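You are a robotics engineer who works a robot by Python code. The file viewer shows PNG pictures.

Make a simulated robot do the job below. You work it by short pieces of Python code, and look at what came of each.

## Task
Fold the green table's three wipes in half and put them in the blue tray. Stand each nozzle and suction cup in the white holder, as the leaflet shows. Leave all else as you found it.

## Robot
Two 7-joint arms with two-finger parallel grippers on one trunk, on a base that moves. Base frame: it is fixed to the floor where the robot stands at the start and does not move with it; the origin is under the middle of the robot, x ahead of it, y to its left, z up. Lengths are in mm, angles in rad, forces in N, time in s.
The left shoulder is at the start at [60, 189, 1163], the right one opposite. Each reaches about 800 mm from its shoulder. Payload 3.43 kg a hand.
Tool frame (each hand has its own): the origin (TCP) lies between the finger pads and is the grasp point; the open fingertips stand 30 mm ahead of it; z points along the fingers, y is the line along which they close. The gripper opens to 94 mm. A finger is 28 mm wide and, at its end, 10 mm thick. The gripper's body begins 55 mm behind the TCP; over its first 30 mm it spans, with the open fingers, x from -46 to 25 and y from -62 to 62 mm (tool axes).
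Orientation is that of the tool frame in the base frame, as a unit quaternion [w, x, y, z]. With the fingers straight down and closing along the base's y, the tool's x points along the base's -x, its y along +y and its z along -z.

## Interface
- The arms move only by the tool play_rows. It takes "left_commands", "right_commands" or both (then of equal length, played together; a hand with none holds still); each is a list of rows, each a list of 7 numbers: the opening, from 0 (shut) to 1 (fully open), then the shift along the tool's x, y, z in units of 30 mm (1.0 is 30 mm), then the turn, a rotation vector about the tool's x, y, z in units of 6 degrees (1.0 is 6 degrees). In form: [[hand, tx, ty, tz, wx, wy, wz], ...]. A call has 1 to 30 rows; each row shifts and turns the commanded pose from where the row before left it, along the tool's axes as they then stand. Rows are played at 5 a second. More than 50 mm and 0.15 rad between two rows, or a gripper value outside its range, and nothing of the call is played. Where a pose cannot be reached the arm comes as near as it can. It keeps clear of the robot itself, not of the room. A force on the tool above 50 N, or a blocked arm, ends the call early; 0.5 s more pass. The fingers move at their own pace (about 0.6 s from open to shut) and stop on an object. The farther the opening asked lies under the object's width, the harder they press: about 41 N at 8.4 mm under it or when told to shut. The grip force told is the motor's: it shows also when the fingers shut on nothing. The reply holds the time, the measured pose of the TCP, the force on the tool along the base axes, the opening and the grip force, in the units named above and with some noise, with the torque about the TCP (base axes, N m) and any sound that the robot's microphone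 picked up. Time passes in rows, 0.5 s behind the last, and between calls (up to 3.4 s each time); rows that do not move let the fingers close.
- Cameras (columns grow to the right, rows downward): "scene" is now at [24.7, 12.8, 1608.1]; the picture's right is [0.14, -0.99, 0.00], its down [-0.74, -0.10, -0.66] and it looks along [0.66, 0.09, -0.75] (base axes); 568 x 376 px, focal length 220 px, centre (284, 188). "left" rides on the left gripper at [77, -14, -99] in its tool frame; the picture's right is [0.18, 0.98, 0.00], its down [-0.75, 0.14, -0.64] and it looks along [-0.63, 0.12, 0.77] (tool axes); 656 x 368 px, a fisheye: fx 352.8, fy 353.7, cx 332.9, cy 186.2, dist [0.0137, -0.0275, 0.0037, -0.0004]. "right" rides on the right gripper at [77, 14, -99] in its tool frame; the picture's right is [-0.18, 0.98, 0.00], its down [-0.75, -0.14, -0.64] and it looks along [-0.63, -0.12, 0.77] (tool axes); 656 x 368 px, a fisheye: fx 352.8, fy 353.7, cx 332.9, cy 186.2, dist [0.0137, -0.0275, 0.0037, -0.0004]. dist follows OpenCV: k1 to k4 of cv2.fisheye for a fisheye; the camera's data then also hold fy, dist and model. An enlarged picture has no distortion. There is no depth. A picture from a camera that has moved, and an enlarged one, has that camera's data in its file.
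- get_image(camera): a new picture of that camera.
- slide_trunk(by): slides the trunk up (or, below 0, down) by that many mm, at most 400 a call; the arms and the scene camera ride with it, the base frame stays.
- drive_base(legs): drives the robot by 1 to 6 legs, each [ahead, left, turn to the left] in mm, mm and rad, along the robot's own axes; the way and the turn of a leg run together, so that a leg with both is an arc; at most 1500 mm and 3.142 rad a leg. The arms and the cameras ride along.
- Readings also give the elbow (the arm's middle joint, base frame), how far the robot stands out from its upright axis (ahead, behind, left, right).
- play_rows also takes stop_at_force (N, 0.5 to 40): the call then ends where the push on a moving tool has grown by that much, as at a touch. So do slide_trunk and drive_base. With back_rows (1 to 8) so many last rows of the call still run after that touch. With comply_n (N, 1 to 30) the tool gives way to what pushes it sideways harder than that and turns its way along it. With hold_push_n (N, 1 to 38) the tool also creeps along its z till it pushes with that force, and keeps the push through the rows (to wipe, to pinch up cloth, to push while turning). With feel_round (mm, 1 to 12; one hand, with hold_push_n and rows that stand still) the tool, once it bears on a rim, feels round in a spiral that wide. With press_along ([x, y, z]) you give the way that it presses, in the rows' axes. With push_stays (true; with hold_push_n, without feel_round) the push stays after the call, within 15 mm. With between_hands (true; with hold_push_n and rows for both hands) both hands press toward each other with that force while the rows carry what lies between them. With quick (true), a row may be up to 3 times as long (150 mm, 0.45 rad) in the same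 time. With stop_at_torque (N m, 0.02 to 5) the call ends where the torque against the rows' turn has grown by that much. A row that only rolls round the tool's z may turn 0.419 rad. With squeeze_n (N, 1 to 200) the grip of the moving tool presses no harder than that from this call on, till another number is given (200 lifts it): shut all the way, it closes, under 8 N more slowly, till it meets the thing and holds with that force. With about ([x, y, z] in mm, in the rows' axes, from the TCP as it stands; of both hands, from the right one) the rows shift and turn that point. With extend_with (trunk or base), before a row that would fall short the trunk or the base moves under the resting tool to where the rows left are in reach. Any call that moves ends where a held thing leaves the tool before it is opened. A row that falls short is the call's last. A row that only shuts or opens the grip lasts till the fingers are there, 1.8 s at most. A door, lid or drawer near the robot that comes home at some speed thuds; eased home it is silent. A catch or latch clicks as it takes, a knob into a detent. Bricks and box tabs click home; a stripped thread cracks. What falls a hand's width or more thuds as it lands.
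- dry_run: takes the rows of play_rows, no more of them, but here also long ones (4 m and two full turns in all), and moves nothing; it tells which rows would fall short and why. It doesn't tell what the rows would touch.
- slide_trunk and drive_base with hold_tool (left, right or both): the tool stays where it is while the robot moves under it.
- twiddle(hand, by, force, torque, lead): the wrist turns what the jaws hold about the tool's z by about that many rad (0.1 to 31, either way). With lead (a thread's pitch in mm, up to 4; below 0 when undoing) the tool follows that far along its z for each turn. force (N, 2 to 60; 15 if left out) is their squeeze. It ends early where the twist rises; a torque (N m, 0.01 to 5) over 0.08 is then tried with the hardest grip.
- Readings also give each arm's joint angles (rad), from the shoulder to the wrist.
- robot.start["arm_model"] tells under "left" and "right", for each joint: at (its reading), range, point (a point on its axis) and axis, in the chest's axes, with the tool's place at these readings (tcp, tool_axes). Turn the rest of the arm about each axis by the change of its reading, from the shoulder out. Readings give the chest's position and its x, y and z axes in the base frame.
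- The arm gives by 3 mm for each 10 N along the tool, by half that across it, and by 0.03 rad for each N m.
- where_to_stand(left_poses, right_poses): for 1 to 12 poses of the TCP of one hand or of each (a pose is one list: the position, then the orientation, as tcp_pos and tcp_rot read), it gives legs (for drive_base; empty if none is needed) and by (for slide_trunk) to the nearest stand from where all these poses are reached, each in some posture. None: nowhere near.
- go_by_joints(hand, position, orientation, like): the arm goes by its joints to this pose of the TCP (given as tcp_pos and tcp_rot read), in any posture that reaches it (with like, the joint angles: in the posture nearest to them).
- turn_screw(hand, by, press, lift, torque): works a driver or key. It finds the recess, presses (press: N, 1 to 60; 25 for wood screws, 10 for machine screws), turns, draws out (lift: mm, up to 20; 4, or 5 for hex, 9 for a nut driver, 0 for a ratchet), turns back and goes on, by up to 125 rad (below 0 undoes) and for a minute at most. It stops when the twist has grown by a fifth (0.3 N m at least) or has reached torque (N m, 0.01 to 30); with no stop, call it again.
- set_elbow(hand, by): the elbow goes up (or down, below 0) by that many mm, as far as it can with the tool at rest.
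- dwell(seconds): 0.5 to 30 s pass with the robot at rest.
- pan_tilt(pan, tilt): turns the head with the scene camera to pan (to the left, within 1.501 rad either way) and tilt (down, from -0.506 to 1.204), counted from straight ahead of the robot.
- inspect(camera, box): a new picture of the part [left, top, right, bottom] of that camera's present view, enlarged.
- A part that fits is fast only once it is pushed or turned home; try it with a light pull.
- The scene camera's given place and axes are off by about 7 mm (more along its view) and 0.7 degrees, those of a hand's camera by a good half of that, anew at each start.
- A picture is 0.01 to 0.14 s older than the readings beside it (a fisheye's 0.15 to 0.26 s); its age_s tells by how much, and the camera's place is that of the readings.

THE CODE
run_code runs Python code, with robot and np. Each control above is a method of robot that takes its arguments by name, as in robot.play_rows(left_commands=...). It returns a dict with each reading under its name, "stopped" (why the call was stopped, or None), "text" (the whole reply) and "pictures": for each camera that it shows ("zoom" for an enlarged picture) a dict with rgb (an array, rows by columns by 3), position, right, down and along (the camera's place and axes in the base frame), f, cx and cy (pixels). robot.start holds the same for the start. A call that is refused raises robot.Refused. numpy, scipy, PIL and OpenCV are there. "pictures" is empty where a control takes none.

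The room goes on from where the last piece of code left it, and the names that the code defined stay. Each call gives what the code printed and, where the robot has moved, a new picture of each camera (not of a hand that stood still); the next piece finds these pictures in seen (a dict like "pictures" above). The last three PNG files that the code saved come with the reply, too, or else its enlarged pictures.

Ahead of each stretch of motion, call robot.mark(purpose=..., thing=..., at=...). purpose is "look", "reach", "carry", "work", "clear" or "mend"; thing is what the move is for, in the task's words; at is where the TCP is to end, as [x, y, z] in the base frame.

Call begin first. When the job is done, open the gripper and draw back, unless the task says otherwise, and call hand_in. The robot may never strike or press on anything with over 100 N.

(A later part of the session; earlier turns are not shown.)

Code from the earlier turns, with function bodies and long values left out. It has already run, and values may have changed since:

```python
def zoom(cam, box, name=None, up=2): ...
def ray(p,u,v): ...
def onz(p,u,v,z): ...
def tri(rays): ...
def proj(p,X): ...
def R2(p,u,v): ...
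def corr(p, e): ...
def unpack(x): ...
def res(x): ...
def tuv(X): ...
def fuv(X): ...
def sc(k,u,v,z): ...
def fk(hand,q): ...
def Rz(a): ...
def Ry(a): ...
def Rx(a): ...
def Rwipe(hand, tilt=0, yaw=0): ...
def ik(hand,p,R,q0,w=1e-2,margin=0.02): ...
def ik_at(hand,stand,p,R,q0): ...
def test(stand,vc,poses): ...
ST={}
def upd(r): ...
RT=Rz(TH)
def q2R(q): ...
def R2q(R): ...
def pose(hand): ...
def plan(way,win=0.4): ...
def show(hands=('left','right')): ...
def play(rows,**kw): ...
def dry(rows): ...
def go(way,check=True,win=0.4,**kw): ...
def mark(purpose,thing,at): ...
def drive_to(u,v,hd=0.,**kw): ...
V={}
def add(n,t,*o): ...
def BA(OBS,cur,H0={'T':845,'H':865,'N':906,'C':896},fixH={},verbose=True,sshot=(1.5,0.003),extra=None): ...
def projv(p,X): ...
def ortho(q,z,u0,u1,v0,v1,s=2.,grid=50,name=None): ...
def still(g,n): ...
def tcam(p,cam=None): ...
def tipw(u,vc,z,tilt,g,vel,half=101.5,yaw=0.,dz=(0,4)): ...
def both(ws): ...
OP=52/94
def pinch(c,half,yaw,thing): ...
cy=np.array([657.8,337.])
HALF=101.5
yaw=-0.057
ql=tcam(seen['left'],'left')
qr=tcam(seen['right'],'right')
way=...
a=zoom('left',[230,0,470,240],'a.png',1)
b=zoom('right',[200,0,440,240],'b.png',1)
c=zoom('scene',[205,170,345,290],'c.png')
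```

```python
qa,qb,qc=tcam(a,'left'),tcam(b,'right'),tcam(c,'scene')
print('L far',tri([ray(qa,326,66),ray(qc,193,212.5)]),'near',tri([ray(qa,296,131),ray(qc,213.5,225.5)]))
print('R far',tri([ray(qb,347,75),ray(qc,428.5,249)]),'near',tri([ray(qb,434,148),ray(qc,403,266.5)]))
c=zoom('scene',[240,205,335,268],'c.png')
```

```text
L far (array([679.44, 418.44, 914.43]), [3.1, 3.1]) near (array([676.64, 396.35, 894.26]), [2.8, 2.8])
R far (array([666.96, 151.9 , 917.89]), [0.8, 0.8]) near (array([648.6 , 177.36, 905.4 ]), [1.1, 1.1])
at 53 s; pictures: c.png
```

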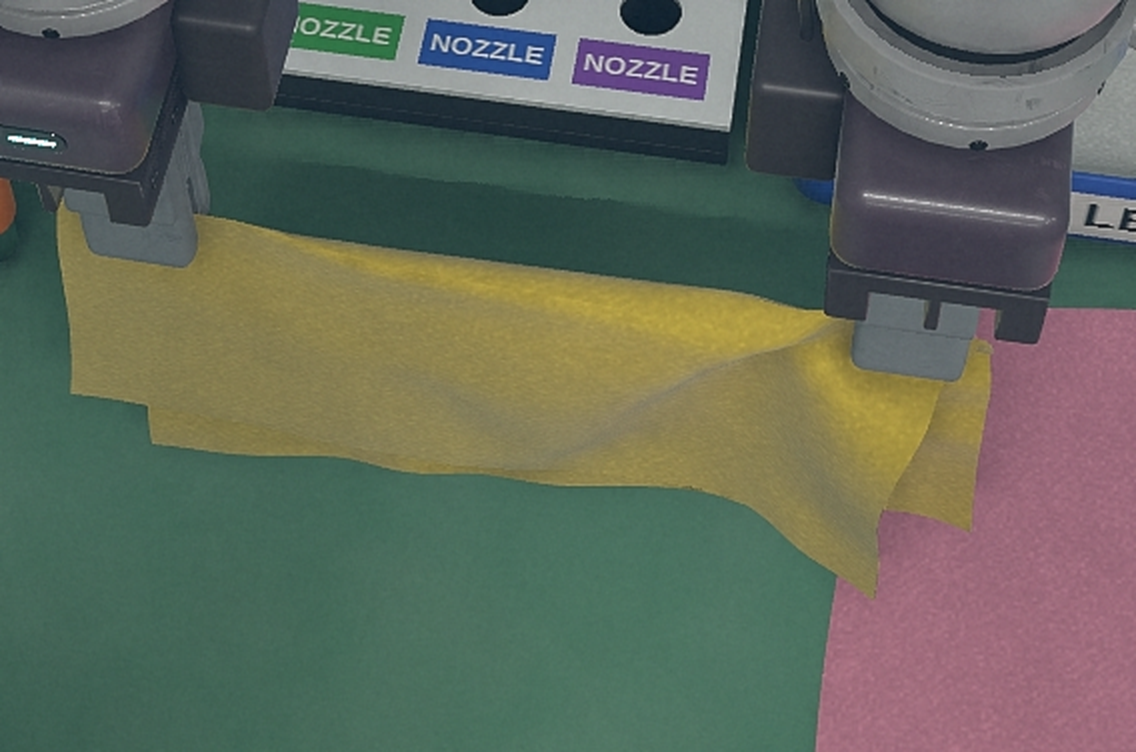

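```python
VC=53
mark('carry','yellow wipe',[842,VC+101,905])
way=both([tipw(700,115,1032,4,0,190),tipw(780,VC,1040,12,0,170),tipw(920,VC,1036,25,0,130),tipw(940,VC,1004,25,0,60),tipw(952,VC,995,25,0,40,yaw=0.03)])
r=go(way);show()
a=zoom('left',[200,0,480,280],'a.png',1)
b=zoom('right',[180,0,460,280],'b.png',1)
c=zoom('scene',[290,160,410,250],'c.png')
```

```text
left joints allow a turn about the tool's z of: [2.094, -3.84] | right joints allow a turn about the tool's z of: [4.887, -1.047]
left uvz [ 936.7  154.8 1021.8] z-axis [0.422, 0.01, -0.907] F [0.6 0.3 0. ] w 1.9 gf 41.6 elbow [ 614.  270. 1290.] q [-0.47  1.02  0.09  0.89 -0.29  0.77 -0.91]
right uvz [ 941.6  -49.2 1027.1] z-axis [0.422, 0.009, -0.907] F [ 0.3 -0.   0. ] w 1.9 gf 41.4 elbow [ 611.  -14. 1339.] q [ 0.15  0.75  0.26  1.16  0.14  0.54 -1.85]
base uv [291.8 211.1] hd 0.002 chest z 1166.6 out [670.0, 260.0, 280.0, 370.0] t 58.0
at 59 s; pictures: scene, right, left, a.png, b.png, c.png
```

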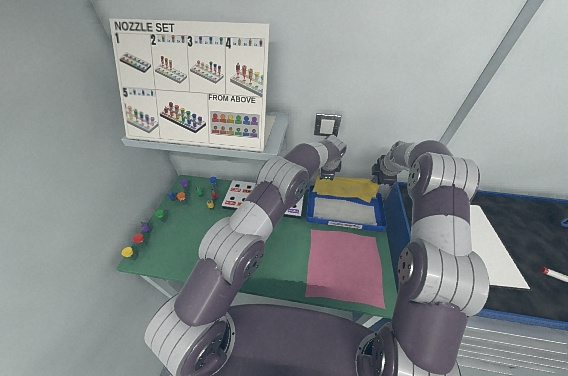

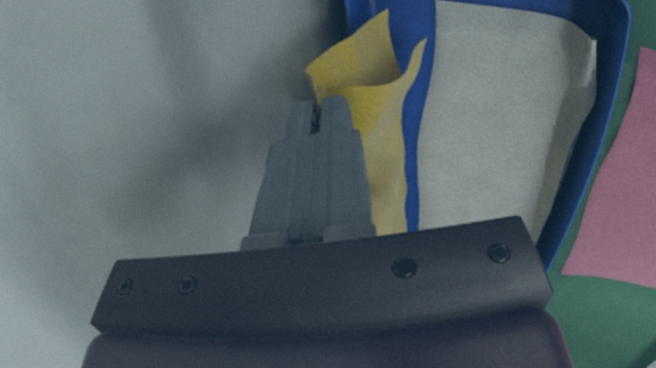

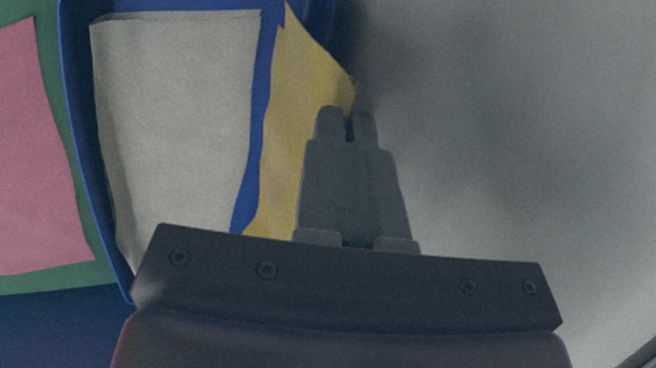

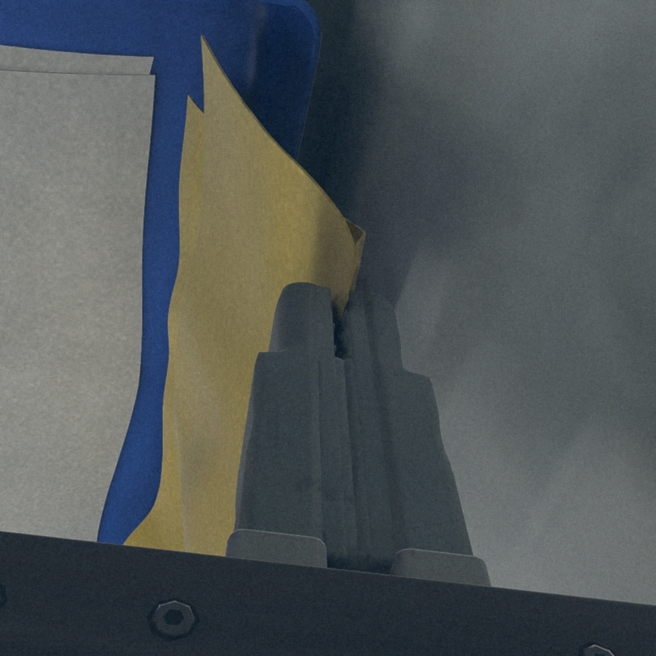

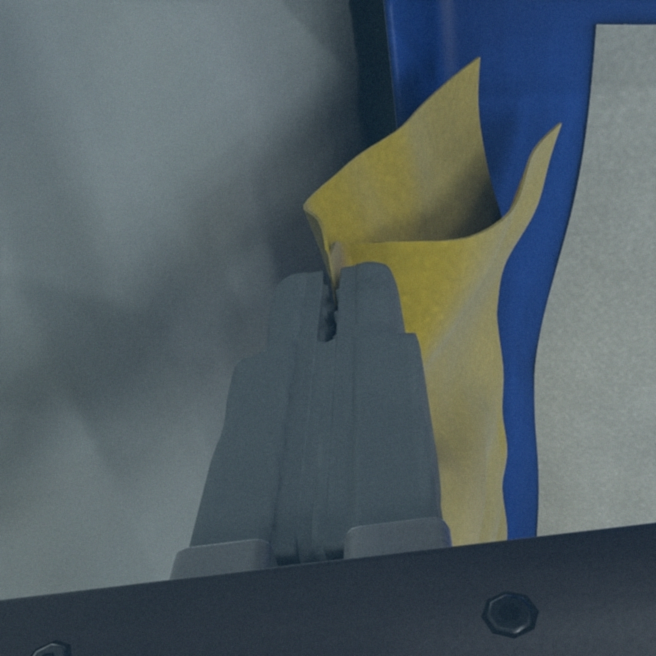

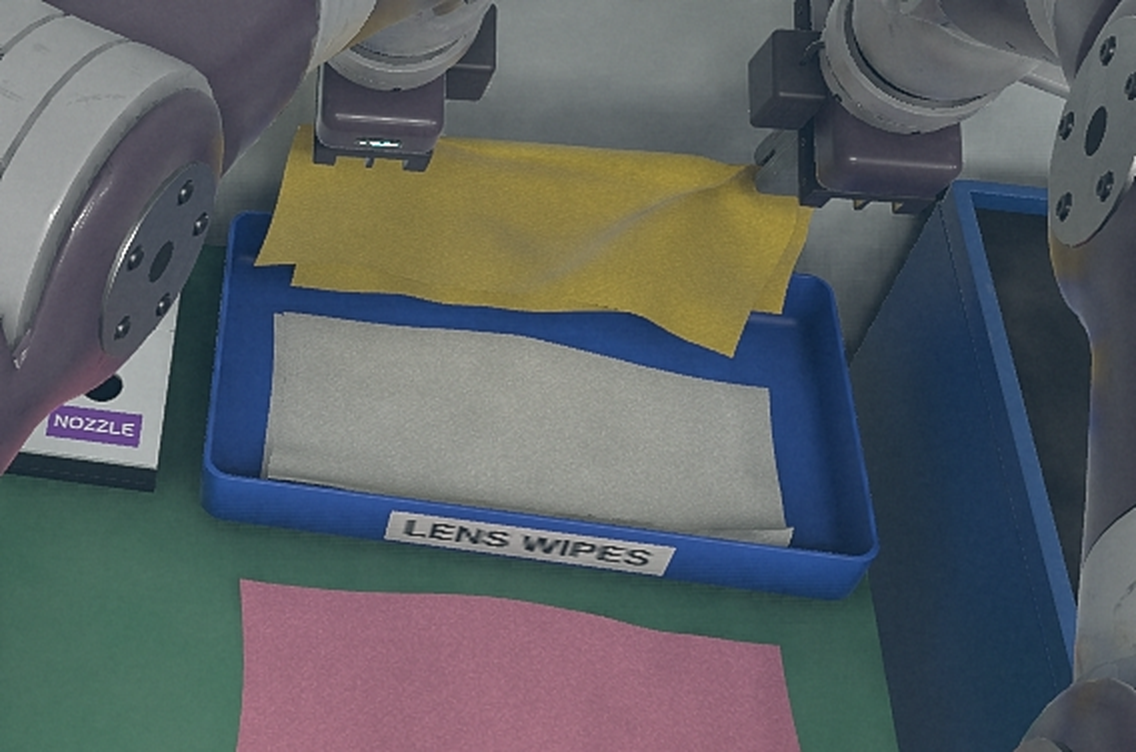

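```python
way=both([tipw(951,VC,985,25,0,40,yaw=0.03),tipw(936,VC,968,25,0,45),tipw(910,VC,952,24,0,60),tipw(878,VC,926,20,0,70),tipw(856,VC,897,15,0,70),tipw(847,VC,880,13,0,45)])
r=go(way);show()
a=zoom('left',[230,20,530,240],'a.png',1)
b=zoom('right',[130,10,430,220],'b.png',1)
c=zoom('scene',[290,165,410,250],'c.png')
```

```text
left joints allow a turn about the tool's z of: [2.094, -3.84] | right joints allow a turn about the tool's z of: [4.712, -1.047]
left uvz [839.4 154.7 908.9] z-axis [0.225, 0.001, -0.974] F [ 0.3  0.4 -0.1] w 1.9 gf 40.9 elbow [ 606.  259. 1281.] q [-0.51  0.95  0.28  1.15 -0.21  0.57 -0.9 ]
right uvz [840.1 -48.4 912.1] z-axis [0.231, -0.001, -0.973] F [ 0.4 -0.3  0. ] w 1.9 gf 41.1 elbow [ 613.  -19. 1319.] q [ 0.16  0.71  0.45  1.39  0.1   0.36 -1.82]
base uv [291.8 211.1] hd 0.002 chest z 1166.6 out [580.0, 260.0, 280.0, 370.0] t 62.1
at 62 s; pictures: scene, right, left, a.png, b.png, c.png
```

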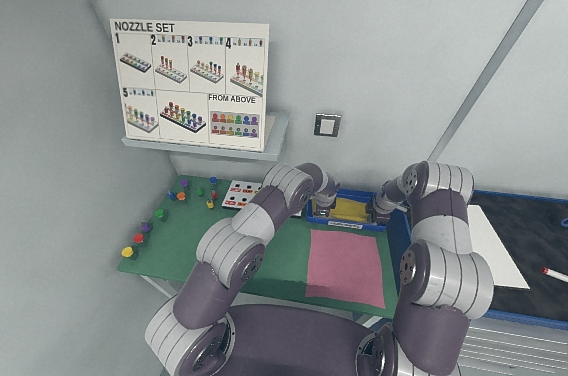

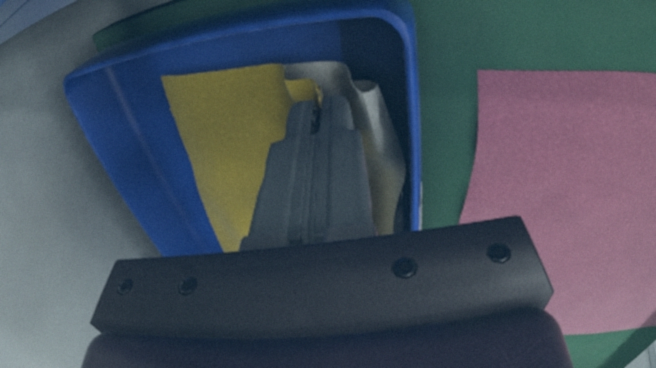

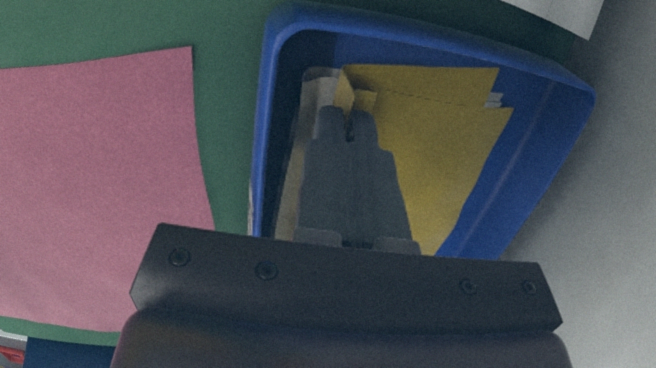

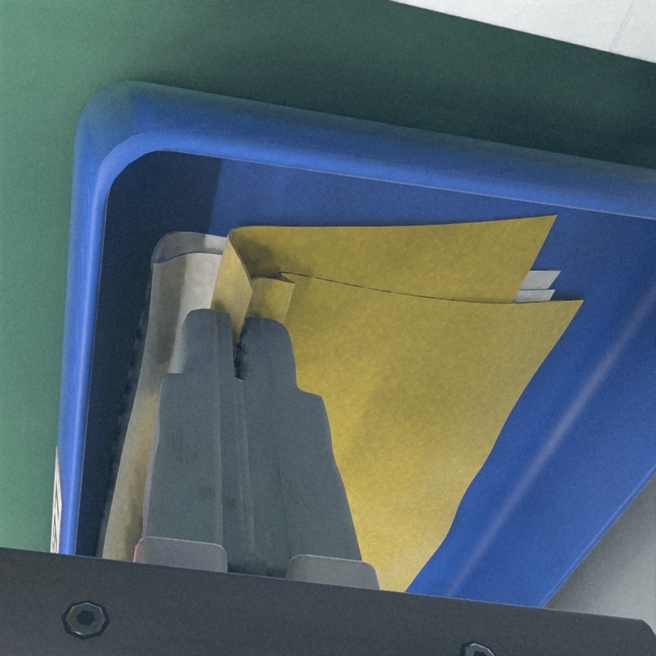

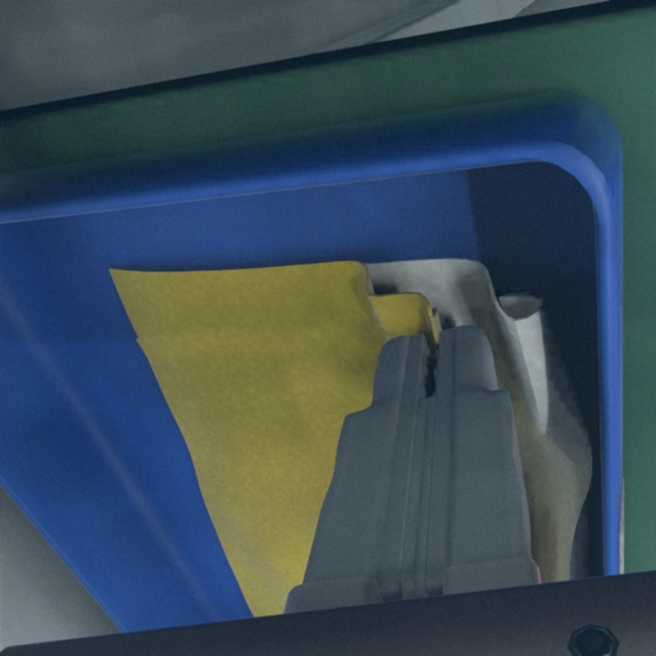

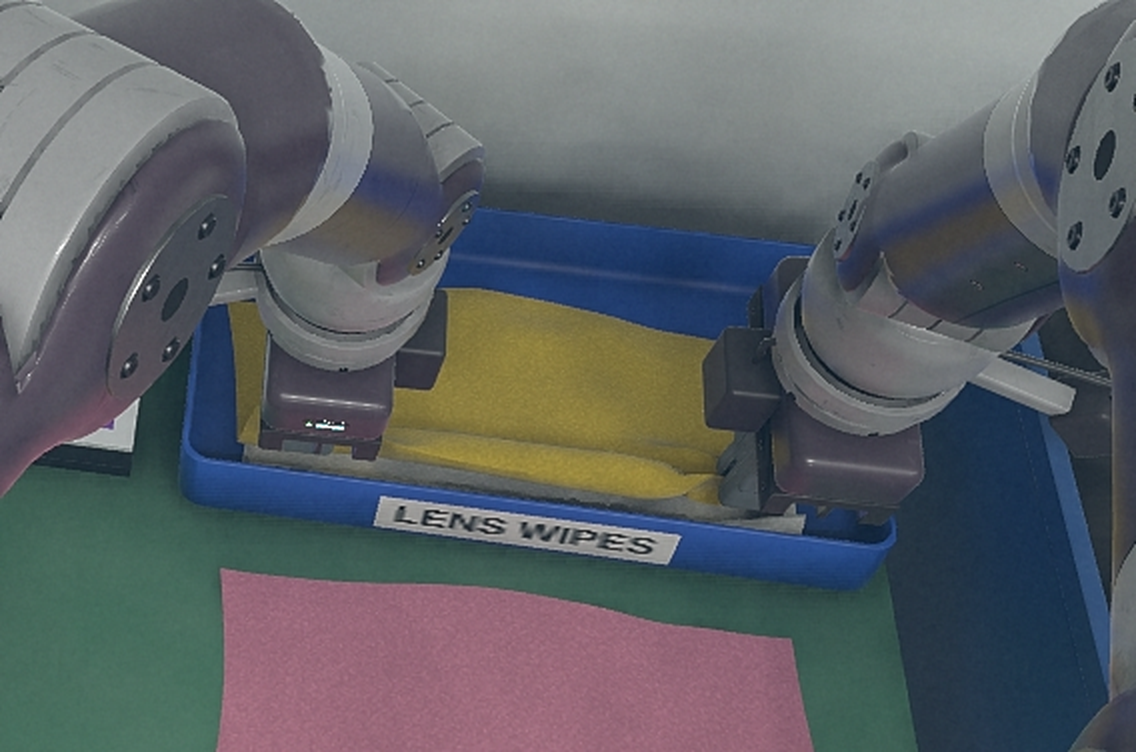

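```python
show()
qa,qb,qc=tcam(a,'left'),tcam(b,'right'),tcam(c,'scene')
print('L bottom',onz(qa,556,215,864),'top',onz(qa,584,300,866),'bulge',onz(qa,230,232,868),'white',onz(qa,560,271,863))
print('R top',onz(qb,109,268,870),'bottom',onz(qb,137,340,869))
print('white ridge',tri([ray(qb,541,300),ray(qc,402,257)]))
```

```text
left uvz [839.4 154.7 908.9] z-axis [0.225, 0.001, -0.974] F [ 0.3  0.4 -0.1] w 1.9 gf 40.9 elbow [ 606.  259. 1281.] q [-0.51  0.95  0.28  1.15 -0.21  0.57 -0.9 ]
right uvz [840.1 -48.4 912.1] z-axis [0.231, -0.001, -0.973] F [ 0.4 -0.3  0. ] w 1.9 gf 41.1 elbow [ 613.  -19. 1319.] q [ 0.16  0.71  0.45  1.39  0.1   0.36 -1.82]
base uv [291.8 211.1] hd 0.002 chest z 1166.6 out [580.0, 260.0, 280.0, 370.0] t 62.1
L bottom [932.18 192.54 864.  ] top [954.54 170.77 866.  ] bulge [844.38 181.87 868.  ] white [943.92 177.46 863.  ]
R top [933.39 -79.72 870.  ] bottom [937.94 -59.29 869.  ]
white ridge (array([825.42, -66.48, 882.04]), [3.0, 3.0])
at 62 s; pictures: none, as the robot has not moved
```

```python
r=go(both([tipw(839,VC,881,11,0,30)]))
mark('clear','yellow wipe',[840,VC+101,985])
g=14/94
r=play({'left':still(g,2),'right':still(g,2)})
r=go(both([tipw(838,VC,912,11,g,70),tipw(845,VC,950,13,g,100)]));show()
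a=zoom('left',[230,0,530,240],'a.png',1)
b=zoom('right',[130,0,430,220],'b.png',1)
c=zoom('scene',[290,165,410,250],'c.png')
```

```text
left joints allow a turn about the tool's z of: [1.92, -3.84] | right joints allow a turn about the tool's z of: [4.712, -1.222]
left joints allow a turn about the tool's z of: [1.92, -3.84] | right joints allow a turn about the tool's z of: [4.712, -1.222]
left joints allow a turn about the tool's z of: [2.094, -3.84] | right joints allow a turn about the tool's z of: [4.712, -1.222]
left uvz [838.2 154.5 979.7] z-axis [0.222, 0.006, -0.975] F [ 0.1  0.4 -0.2] w 13.9 gf 0.1 elbow [ 589.  269. 1325.] q [-0.52  0.82  0.24  1.2  -0.18  0.7  -0.93]
right uvz [838.2 -48.7 983.5] z-axis [0.221, -0.001, -0.975] F [ 0.2  0.1 -0.3] w 13.9 gf 0.1 elbow [ 586.  -14. 1363.] q [ 0.16  0.57  0.39  1.45  0.07  0.51 -1.79]
base uv [291.8 211.1] hd 0.002 chest z 1166.6 out [580.0, 260.0, 280.0, 370.0] t 65.7
at 66 s; pictures: scene, right, left, a.png, b.png, c.png
```

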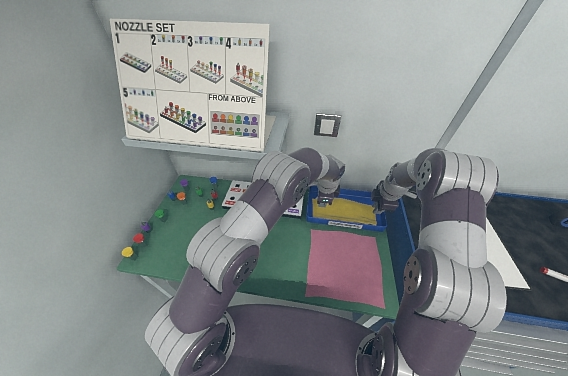

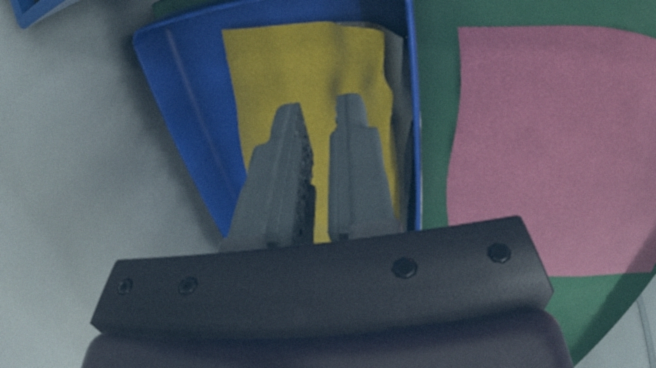

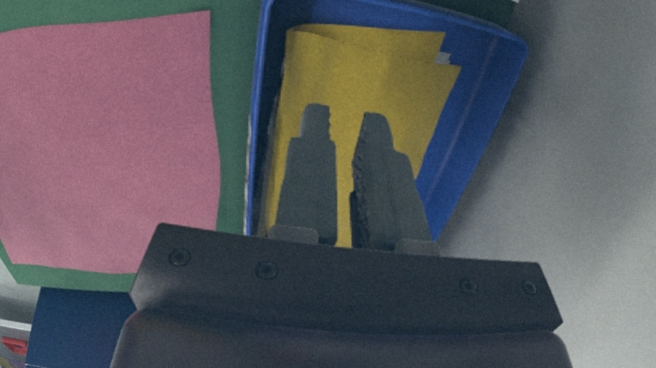

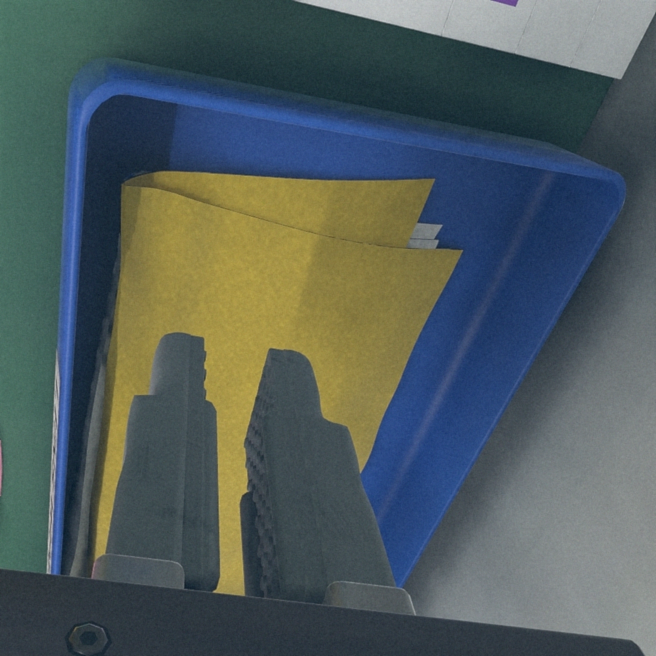

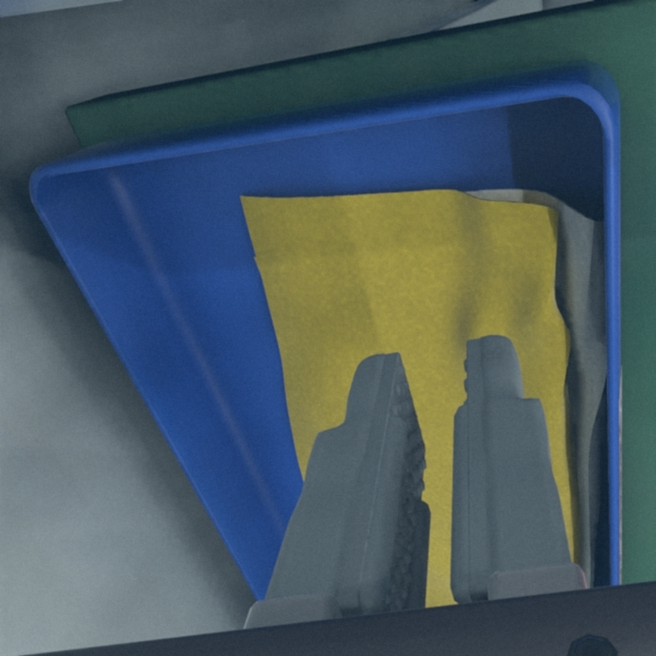

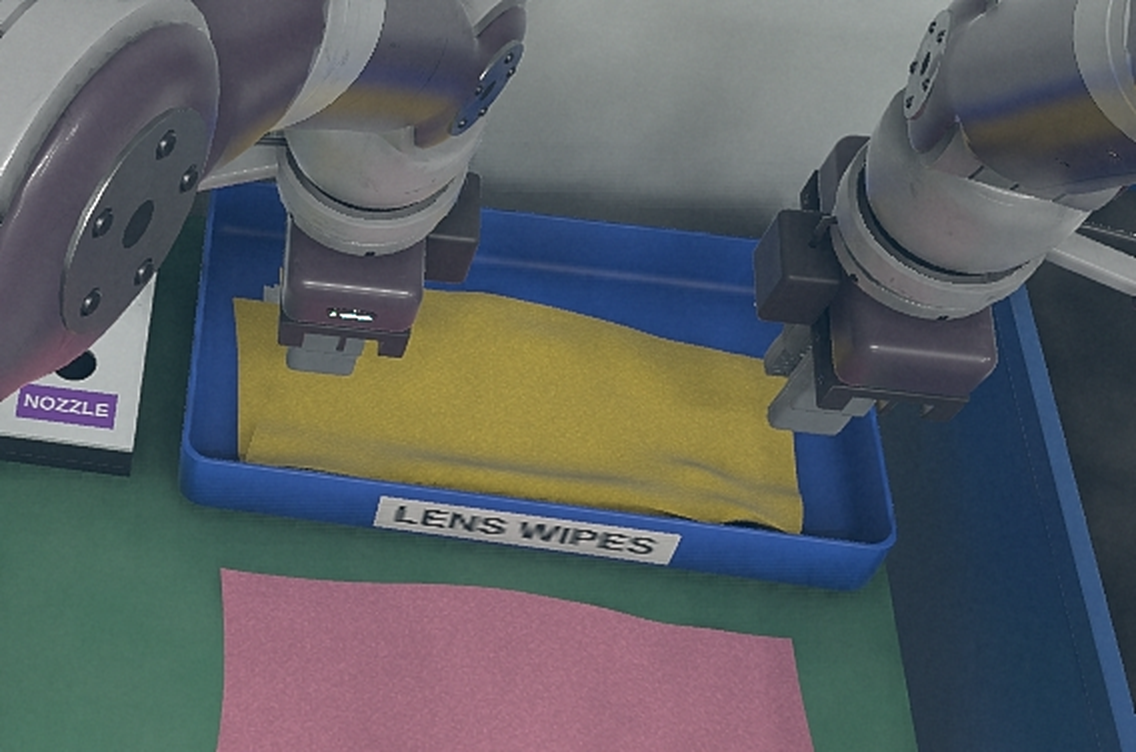

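```python
qa,qb,qc=tcam(a,'left'),tcam(b,'right'),tcam(c,'scene')
print('L bottom',onz(qa,434,179,864),'top',onz(qa,462,250,866),'white',onz(qa,442,224,863))
print('R top',onz(qb,241,195,870),'bottom',onz(qb,254,258,869))
ortho(qa,865,800,985,20,220,4,grid=20,name='a.png');
```

```text
L bottom [936.97 189.7  864.  ] top [958.74 167.24 866.  ] white [947.9  174.86 863.  ]
R top [931.23 -81.04 870.  ] bottom [936.1  -59.99 869.  ]
at 66 s; pictures: a.png
```

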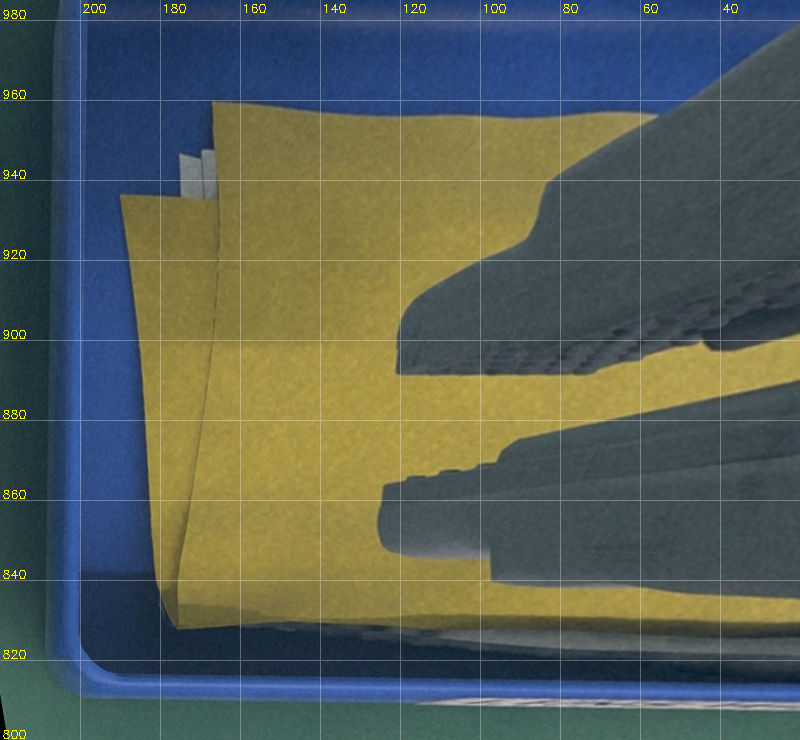

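```python
def tip1(h,u,v,z,tilt,g,vel,yaw=0.):
    R=Rwipe(h,np.radians(tilt),yaw);return (np.array([u,v,z],float)-30*R[:,2],R,g,vel)
mark('mend','yellow wipe',[930,172,893])
r=go({'left':[tip1('left',935,152,915,20,0,130),tip1('left',954,151,871,20,0,60)],'right':[tip1('right',720,-42,945,4,OP,160),tip1('right',655,-40,925,0,OP,120)]})
show(['left'])
def rows_along(h,ds,g):
    "rows for shifts given in table axes"
    p,R=pose(h);return [[float(g)]+[float(x) for x in R.T@np.array(d,float)/30]+[0,0,0] for d in ds]
def down_axis(h): return [float(x) for x in pose(h)[1].T@np.array([0,0,-1.])]
rows=still(0,4)+rows_along('left',[(-.5,3.5,0),(-.5,4,0),(-1,4,0),(-1.5,4,0),(-2,3,0),(-3,2,0)],0)
r=play({'left':rows},hold_push_n=3,press_along=down_axis('left'))
show(['left'])
a=zoom('left',[150,0,450,240],'a.png',1)
c=zoom('scene',[290,165,410,250],'c.png')
```

```text
left joints allow a turn about the tool's z of: [1.92, -4.014] | right joints allow a turn about the tool's z of: [4.712, -1.222]
left uvz [944.5 150.8 899.7] z-axis [0.343, -0.001, -0.939] F [ 0.4  0.3 -0.3] w 0.0 gf 31.7 elbow [ 640.  263. 1183.] q [-0.45  1.4   0.02  0.61 -0.21  0.8  -1.  ]
base uv [291.8 211.1] hd 0.002 chest z 1166.6 out [680.0, 260.0, 280.0, 360.0] t 68.2
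left joints allow a turn about the tool's z of: [1.92, -4.014]
left uvz [935.8 170.7 895.1] z-axis [0.346, -0.004, -0.938] F [ 1.  -0.2  3. ] w 0.0 gf 31.3 elbow [ 639.  273. 1208.] q [-0.42  1.27  0.12  0.76 -0.22  0.68 -1.  ]
base uv [291.8 211.1] hd 0.002 chest z 1166.4 out [670.0, 260.0, 280.0, 360.0] t 70.5
at 71 s; pictures: scene, right, left, a.png, c.png
```

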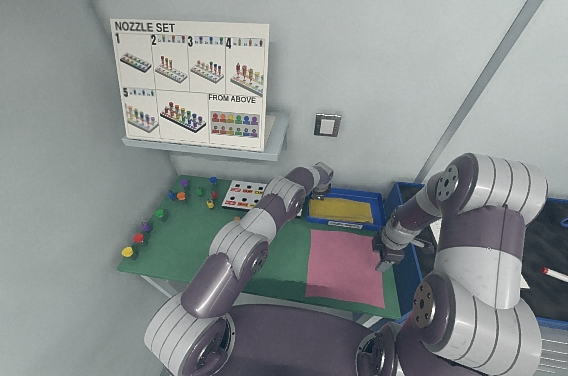

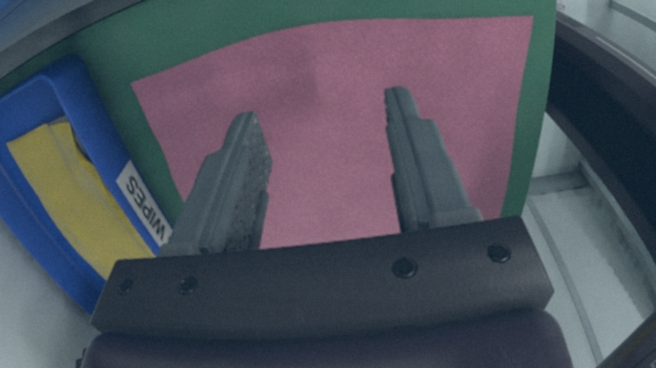

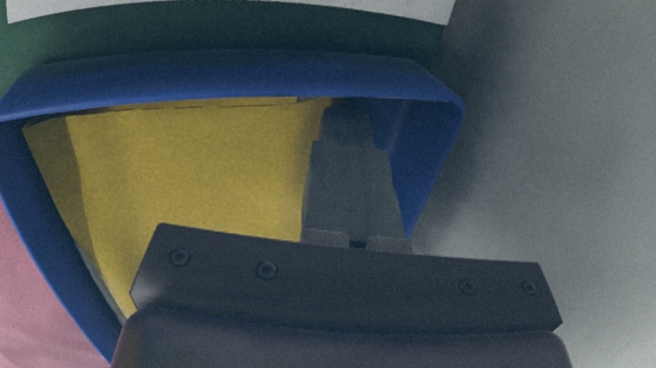

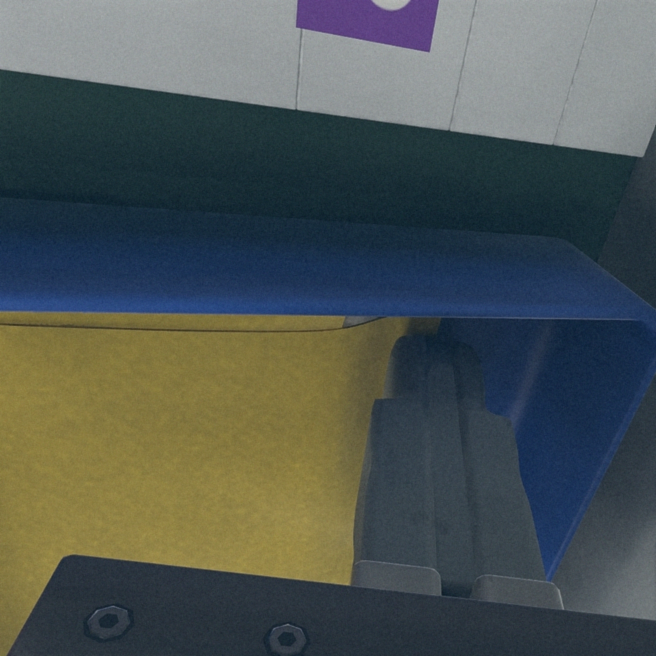

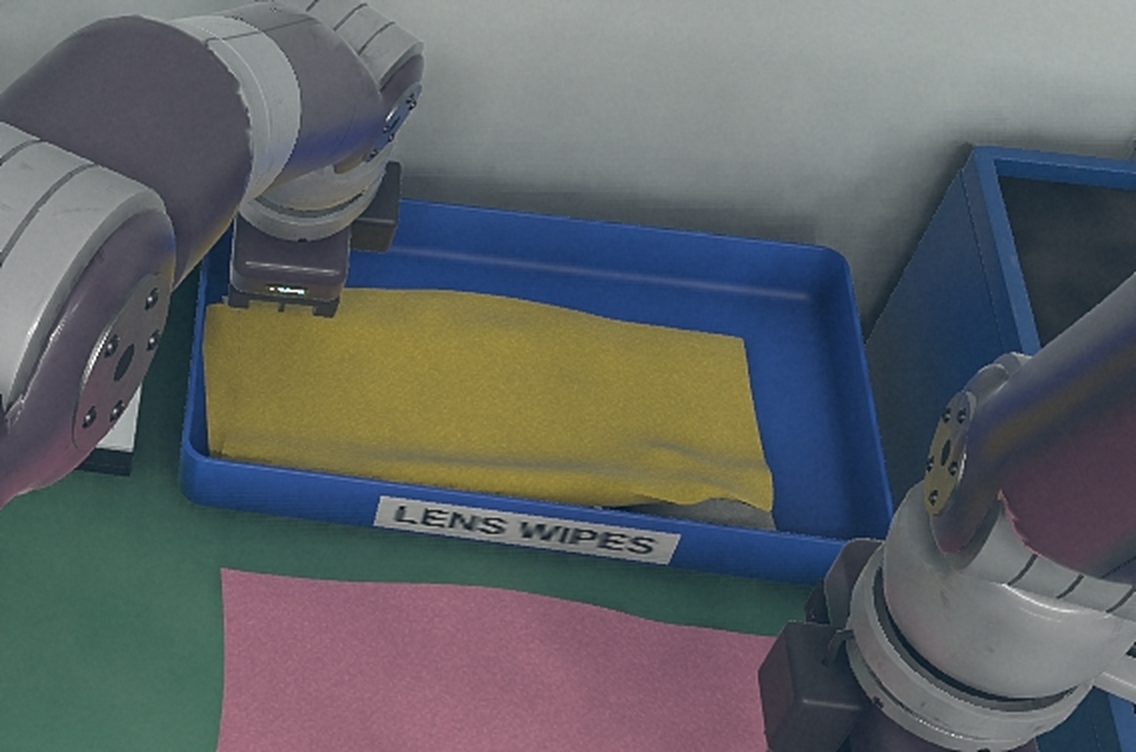

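```python
mark('clear','yellow wipe',[880,165,985])
r=go({'left':[tip1('left',942,170,900,20,0,70),tip1('left',890,160,950,12,30/94,130)]})
show(['left'])
a=zoom('left',[180,0,480,240],'b.png',1)
c=zoom('scene',[290,165,410,250],'c.png')
ortho(tcam(a,'left'),865,800,985,20,230,4,grid=20,name='a.png');
```

```text
left joints allow a turn about the tool's z of: [1.92, -4.014]
left uvz [883.1 160.3 978.7] z-axis [0.208, -0.003, -0.978] F [ 0.5  0.7 -0.1] w 30.0 gf 0.1 elbow [ 614.  272. 1289.] q [-0.46  0.99  0.14  0.97 -0.12  0.84 -1.04]
base uv [291.8 211.1] hd 0.002 chest z 1166.4 out [620.0, 260.0, 280.0, 360.0] t 72.6
at 73 s; pictures: scene, left, b.png, c.png, a.png
```

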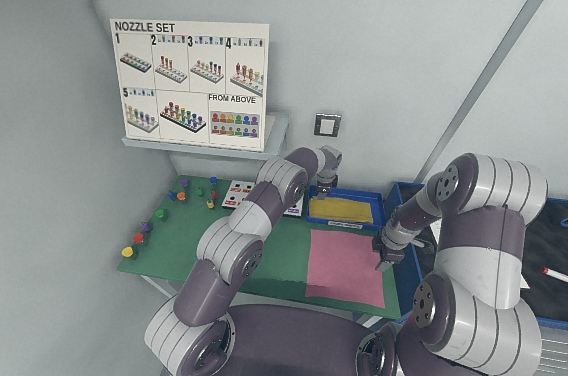

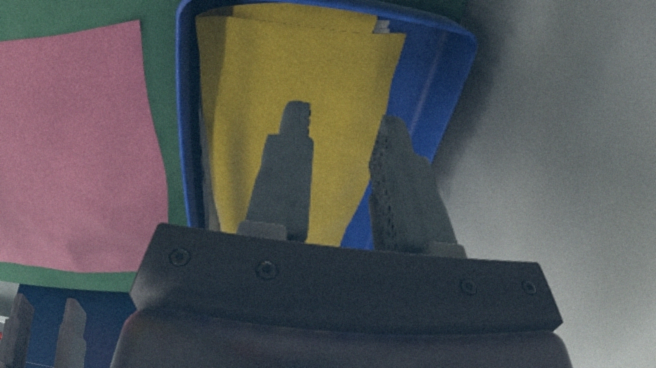

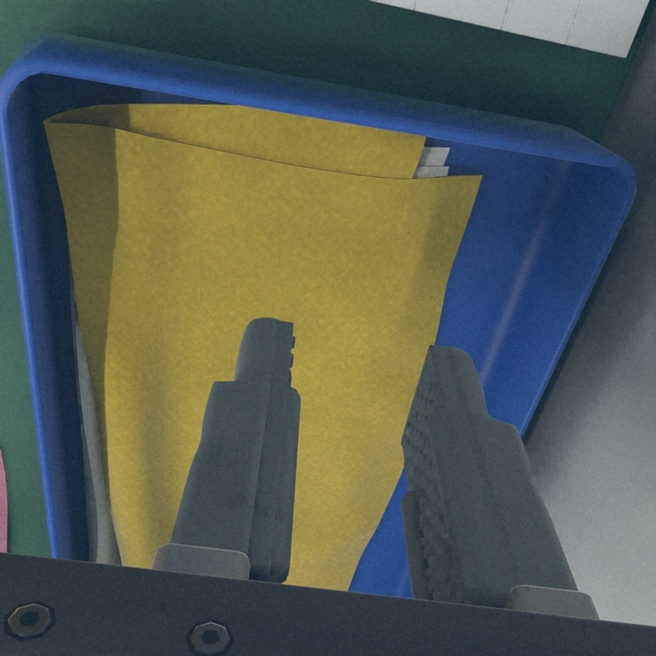

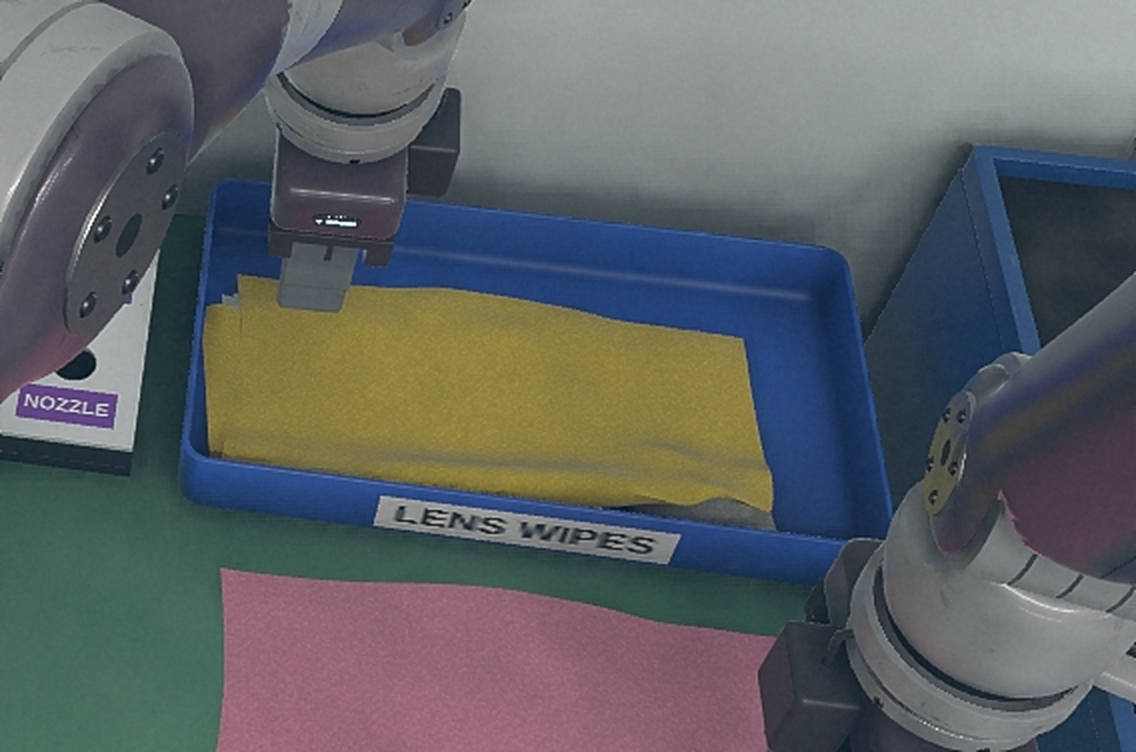

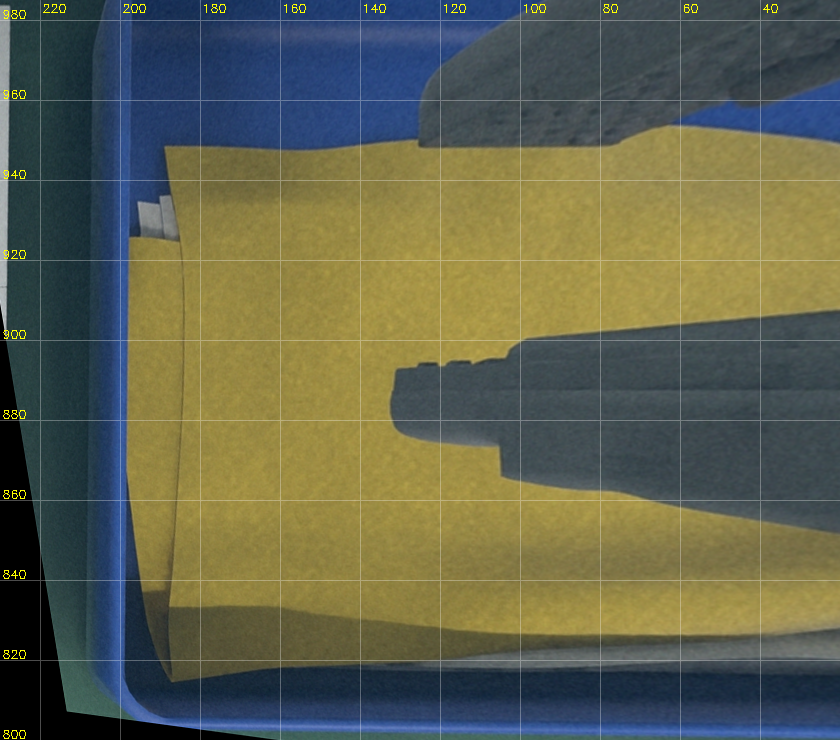

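```python
qr=tcam(robot.get_image(camera='right')['pictures']['right'],'right')
print('R',onz(qr,533,15,864),onz(qr,131,83,864),'edge',onz(qr,310,24,864))
mark('reach','pink wipe',[655,163,890])
r=go({'left':[tip1('left',760,162,945,5,OP,180),tip1('left',660,163,925,0,OP,160),tip1('left',655.5,163,900,0,OP,100)],'right':[tip1('right',655,-40,925,0,OP,160),tip1('right',654,-40,922,0,OP,160),tip1('right',654,-40,904,0,OP,100)]})
show()
```

```text
R [532.05 -63.3  864.  ] [777.07 -64.63 864.  ] edge [658.92 -70.54 864.  ]
left joints allow a turn about the tool's z of: [2.094, -3.84] | right joints allow a turn about the tool's z of: [4.712, -1.222]
left uvz [655.7 163.8 929.3] z-axis [0.001, 0.002, -1.0] F [ 0.6  0.3 -0.2] w 51.1 gf 0.1 elbow [ 534.  259. 1361.] q [-0.67  0.51  0.49  1.67 -0.    0.47 -0.9 ]
right uvz [653.3 -39.9 934.4] z-axis [0.003, 0.0, -1.0] F [ 0.  -0.1 -0.3] w 52.9 gf 0.2 elbow [ 541.  -16. 1389.] q [ 0.21  0.28  0.63  1.93  0.    0.29 -1.78]
base uv [291.8 211.1] hd 0.002 chest z 1166.7 out [420.0, 260.0, 280.0, 360.0] t 75.2
at 75 s; pictures: scene, right, left
```

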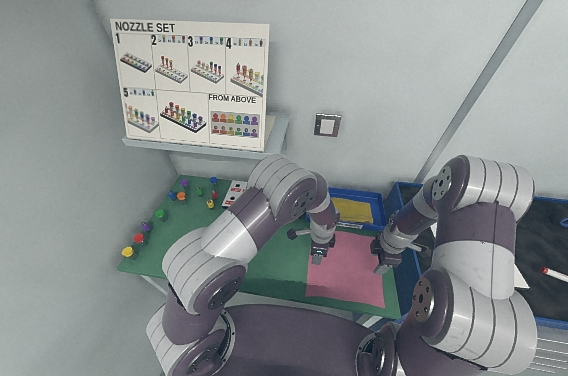

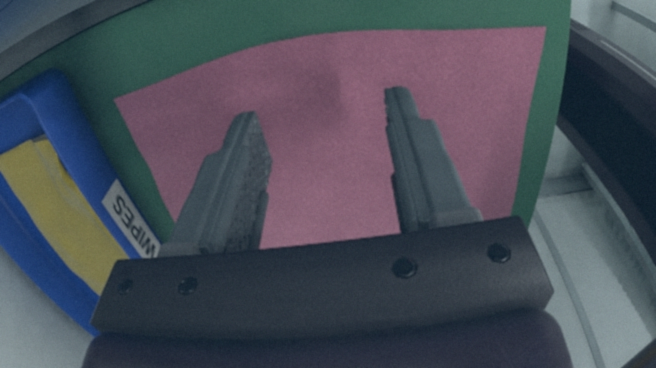

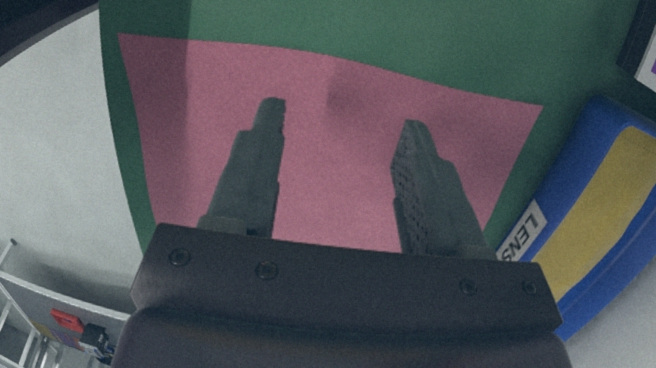

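```python
ql=tcam(seen['left'],'left');qr=tcam(seen['right'],'right')
cL=[onz(ql,118,33,860),onz(ql,544,106,860)];cR=[onz(qr,546,27,864),onz(qr,114,99,864)]
print('L',cL,'edge',onz(ql,350,60,860));print('R',cR,'edge',onz(qr,310,35,864))
uL=(cL[0][0]+cL[1][0])/2+1;uR=(cR[0][0]+cR[1][0])/2+1
vL=onz(ql,350,60,860)[1]-25;vR=onz(qr,310,35,864)[1]+25
yaw=float(-np.arctan2(uL-uR,vL-vR));cp=np.array([(uL+uR)/2,(vL+vR)/2]);HALF=float(np.hypot(uL-uR,vL-vR)/2);print(cp,HALF,yaw)
r=go(both([tipw(cp[0],cp[1],866,0,OP,80,HALF,yaw)]))
def tq(h): return RT.T@np.array(ST[h+'_wrist_torque'])
T0={h:tq(h) for h in ('left','right')}
mark('work','pink wipe',[uL,vL,890])
r=play({'left':still(OP,5),'right':still(OP,5)},hold_push_n=7);show()
for h in T0: print(h,T0[h],tq(h),tq(h)-T0[h])
```

```text
L [array([527.58, 188.92, 860.  ]), array([779.28, 186.88, 860.  ])] edge [656.97 185.74 860.  ]
R [array([532.27, -62.83, 864.  ]), array([776.74, -64.94, 864.  ])] edge [655.39 -70.55 864.  ]
[654.97  57.59] 103.14497331105541 0.0052037918383979875
left joints allow a turn about the tool's z of: [2.094, -3.84] | right joints allow a turn about the tool's z of: [4.712, -1.222]
left joints allow a turn about the tool's z of: [2.094, -3.84] | right joints allow a turn about the tool's z of: [4.712, -1.222]
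left uvz [654.7 161.3 889.9] z-axis [-0.0, 0.003, -1.0] F [-0.2  1.1  8.9] w 51.1 gf 0.2 elbow [ 548.  245. 1332.] q [-0.68  0.61  0.52  1.61 -0.01  0.39 -0.89]
right uvz [655.8 -45.5 893.7] z-axis [0.005, -0.006, -1.0] F [-1.1 -1.4  8.6] w 49.9 gf 0.6 elbow [ 567.  -23. 1357.] q [ 0.22  0.4   0.68  1.86 -0.04  0.2  -1.75]
base uv [291.7 211. ] hd 0.002 chest z 1166.5 out [420.0, 260.0, 280.0, 360.0] t 78.9
left [0.02 0.12 0.09] [0.08 0.14 0.09] [0.06 0.02 0.  ]
right [0.05 0.05 0.  ] [-0.06 -0.13 -0.04] [-0.1  -0.18 -0.04]
at 79 s; pictures: scene, right, left
```

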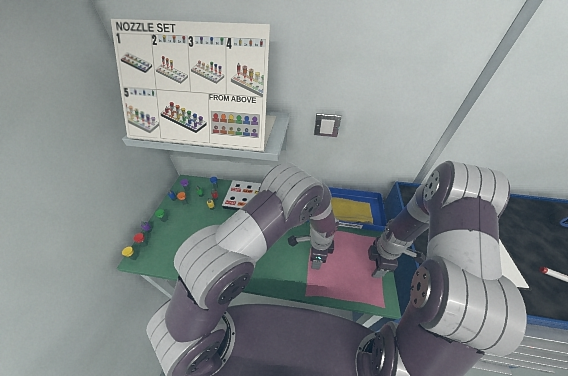

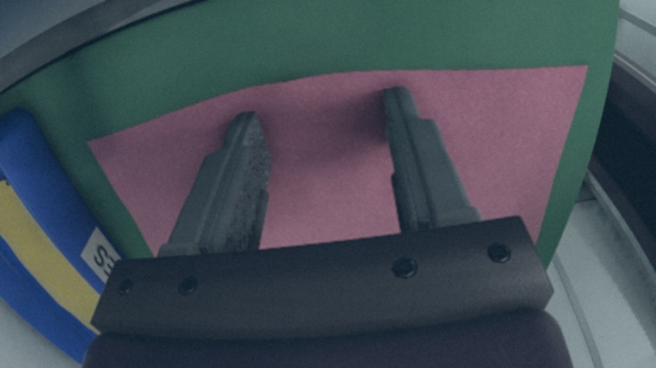

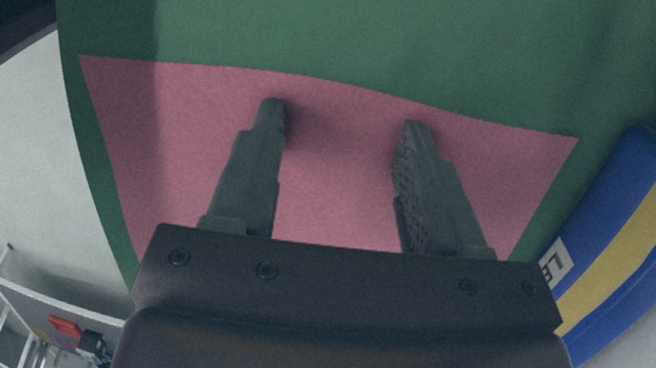

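```python
def tilt_row(h,a,g):
    p,R=pose(h);w=R.T@np.array([0,-a,0.]);t=-np.cross(w,[0,0,30.])
    return [float(g)]+[float(x) for x in t/30]+[float(x) for x in w/np.radians(6)]
r=play({'left':still(OP,4),'right':[tilt_row('right',0.012,OP)]+still(OP,3)},hold_push_n=7);show()
for h in T0:
    F=RT.T@np.array(ST[h+'_contact_force']);print(h,tq(h)-T0[h],'r_u',(-0.03*F[0]-(tq(h)-T0[h])[1])/F[2]*1000)
```

```text
left joints allow a turn about the tool's z of: [2.094, -3.84] | right joints allow a turn about the tool's z of: [4.712, -1.222]
left uvz [654.8 161.4 890. ] z-axis [-0.0, 0.003, -1.0] F [-0.5  1.   7.4] w 51.1 gf 0.1 elbow [ 548.  245. 1332.] q [-0.68  0.61  0.52  1.61 -0.01  0.39 -0.89]
right uvz [655.7 -45.4 893.7] z-axis [0.008, -0.009, -1.0] F [1.1 0.1 4.8] w 49.9 gf 1.3 elbow [ 567.  -23. 1357.] q [ 0.22  0.4   0.68  1.86 -0.04  0.19 -1.76]
base uv [291.8 211.1] hd 0.002 chest z 1166.4 out [420.0, 260.0, 280.0, 360.0] t 80.0
left [ 0.04  0.01 -0.01] r_u 0.5285289306356673
right [-0.1  -0.09  0.  ] r_u 11.767332731157106
at 80 s; pictures: scene
```

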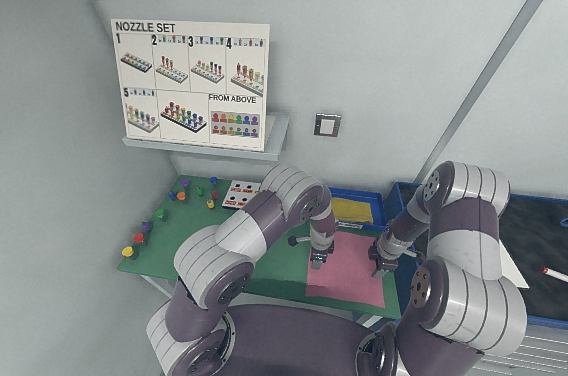

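```python
cl=[[float(g),0,0,0,0,0,0] for g in np.linspace(OP,0,11)[1:]]+still(0,1)
r=play({'left':still(OP,3)+cl,'right':[tilt_row('right',0.007,OP)]+still(OP,2)+cl},hold_push_n=7);show()
c=zoom('scene',[285,210,400,320],'c.png')
```

```text
left joints allow a turn about the tool's z of: [2.094, -3.84] | right joints allow a turn about the tool's z of: [4.712, -1.222]
left uvz [653.3 161.1 889.9] z-axis [-0.001, -0.002, -1.0] F [-3.2 -1.4  6.8] w 1.9 gf 40.8 elbow [ 548.  246. 1332.] q [-0.67  0.61  0.53  1.61  0.01  0.39 -0.9 ]
right uvz [654.3 -45.5 893.9] z-axis [0.017, 0.002, -1.0] F [-0.7  1.9  8.1] w 1.9 gf 41.4 elbow [ 566.  -25. 1358.] q [ 0.23  0.4   0.68  1.86  0.02  0.18 -1.82]
base uv [291.7 211. ] hd 0.002 chest z 1166.5 out [420.0, 260.0, 280.0, 360.0] t 89.6
at 90 s; pictures: scene, right, left, c.png
```

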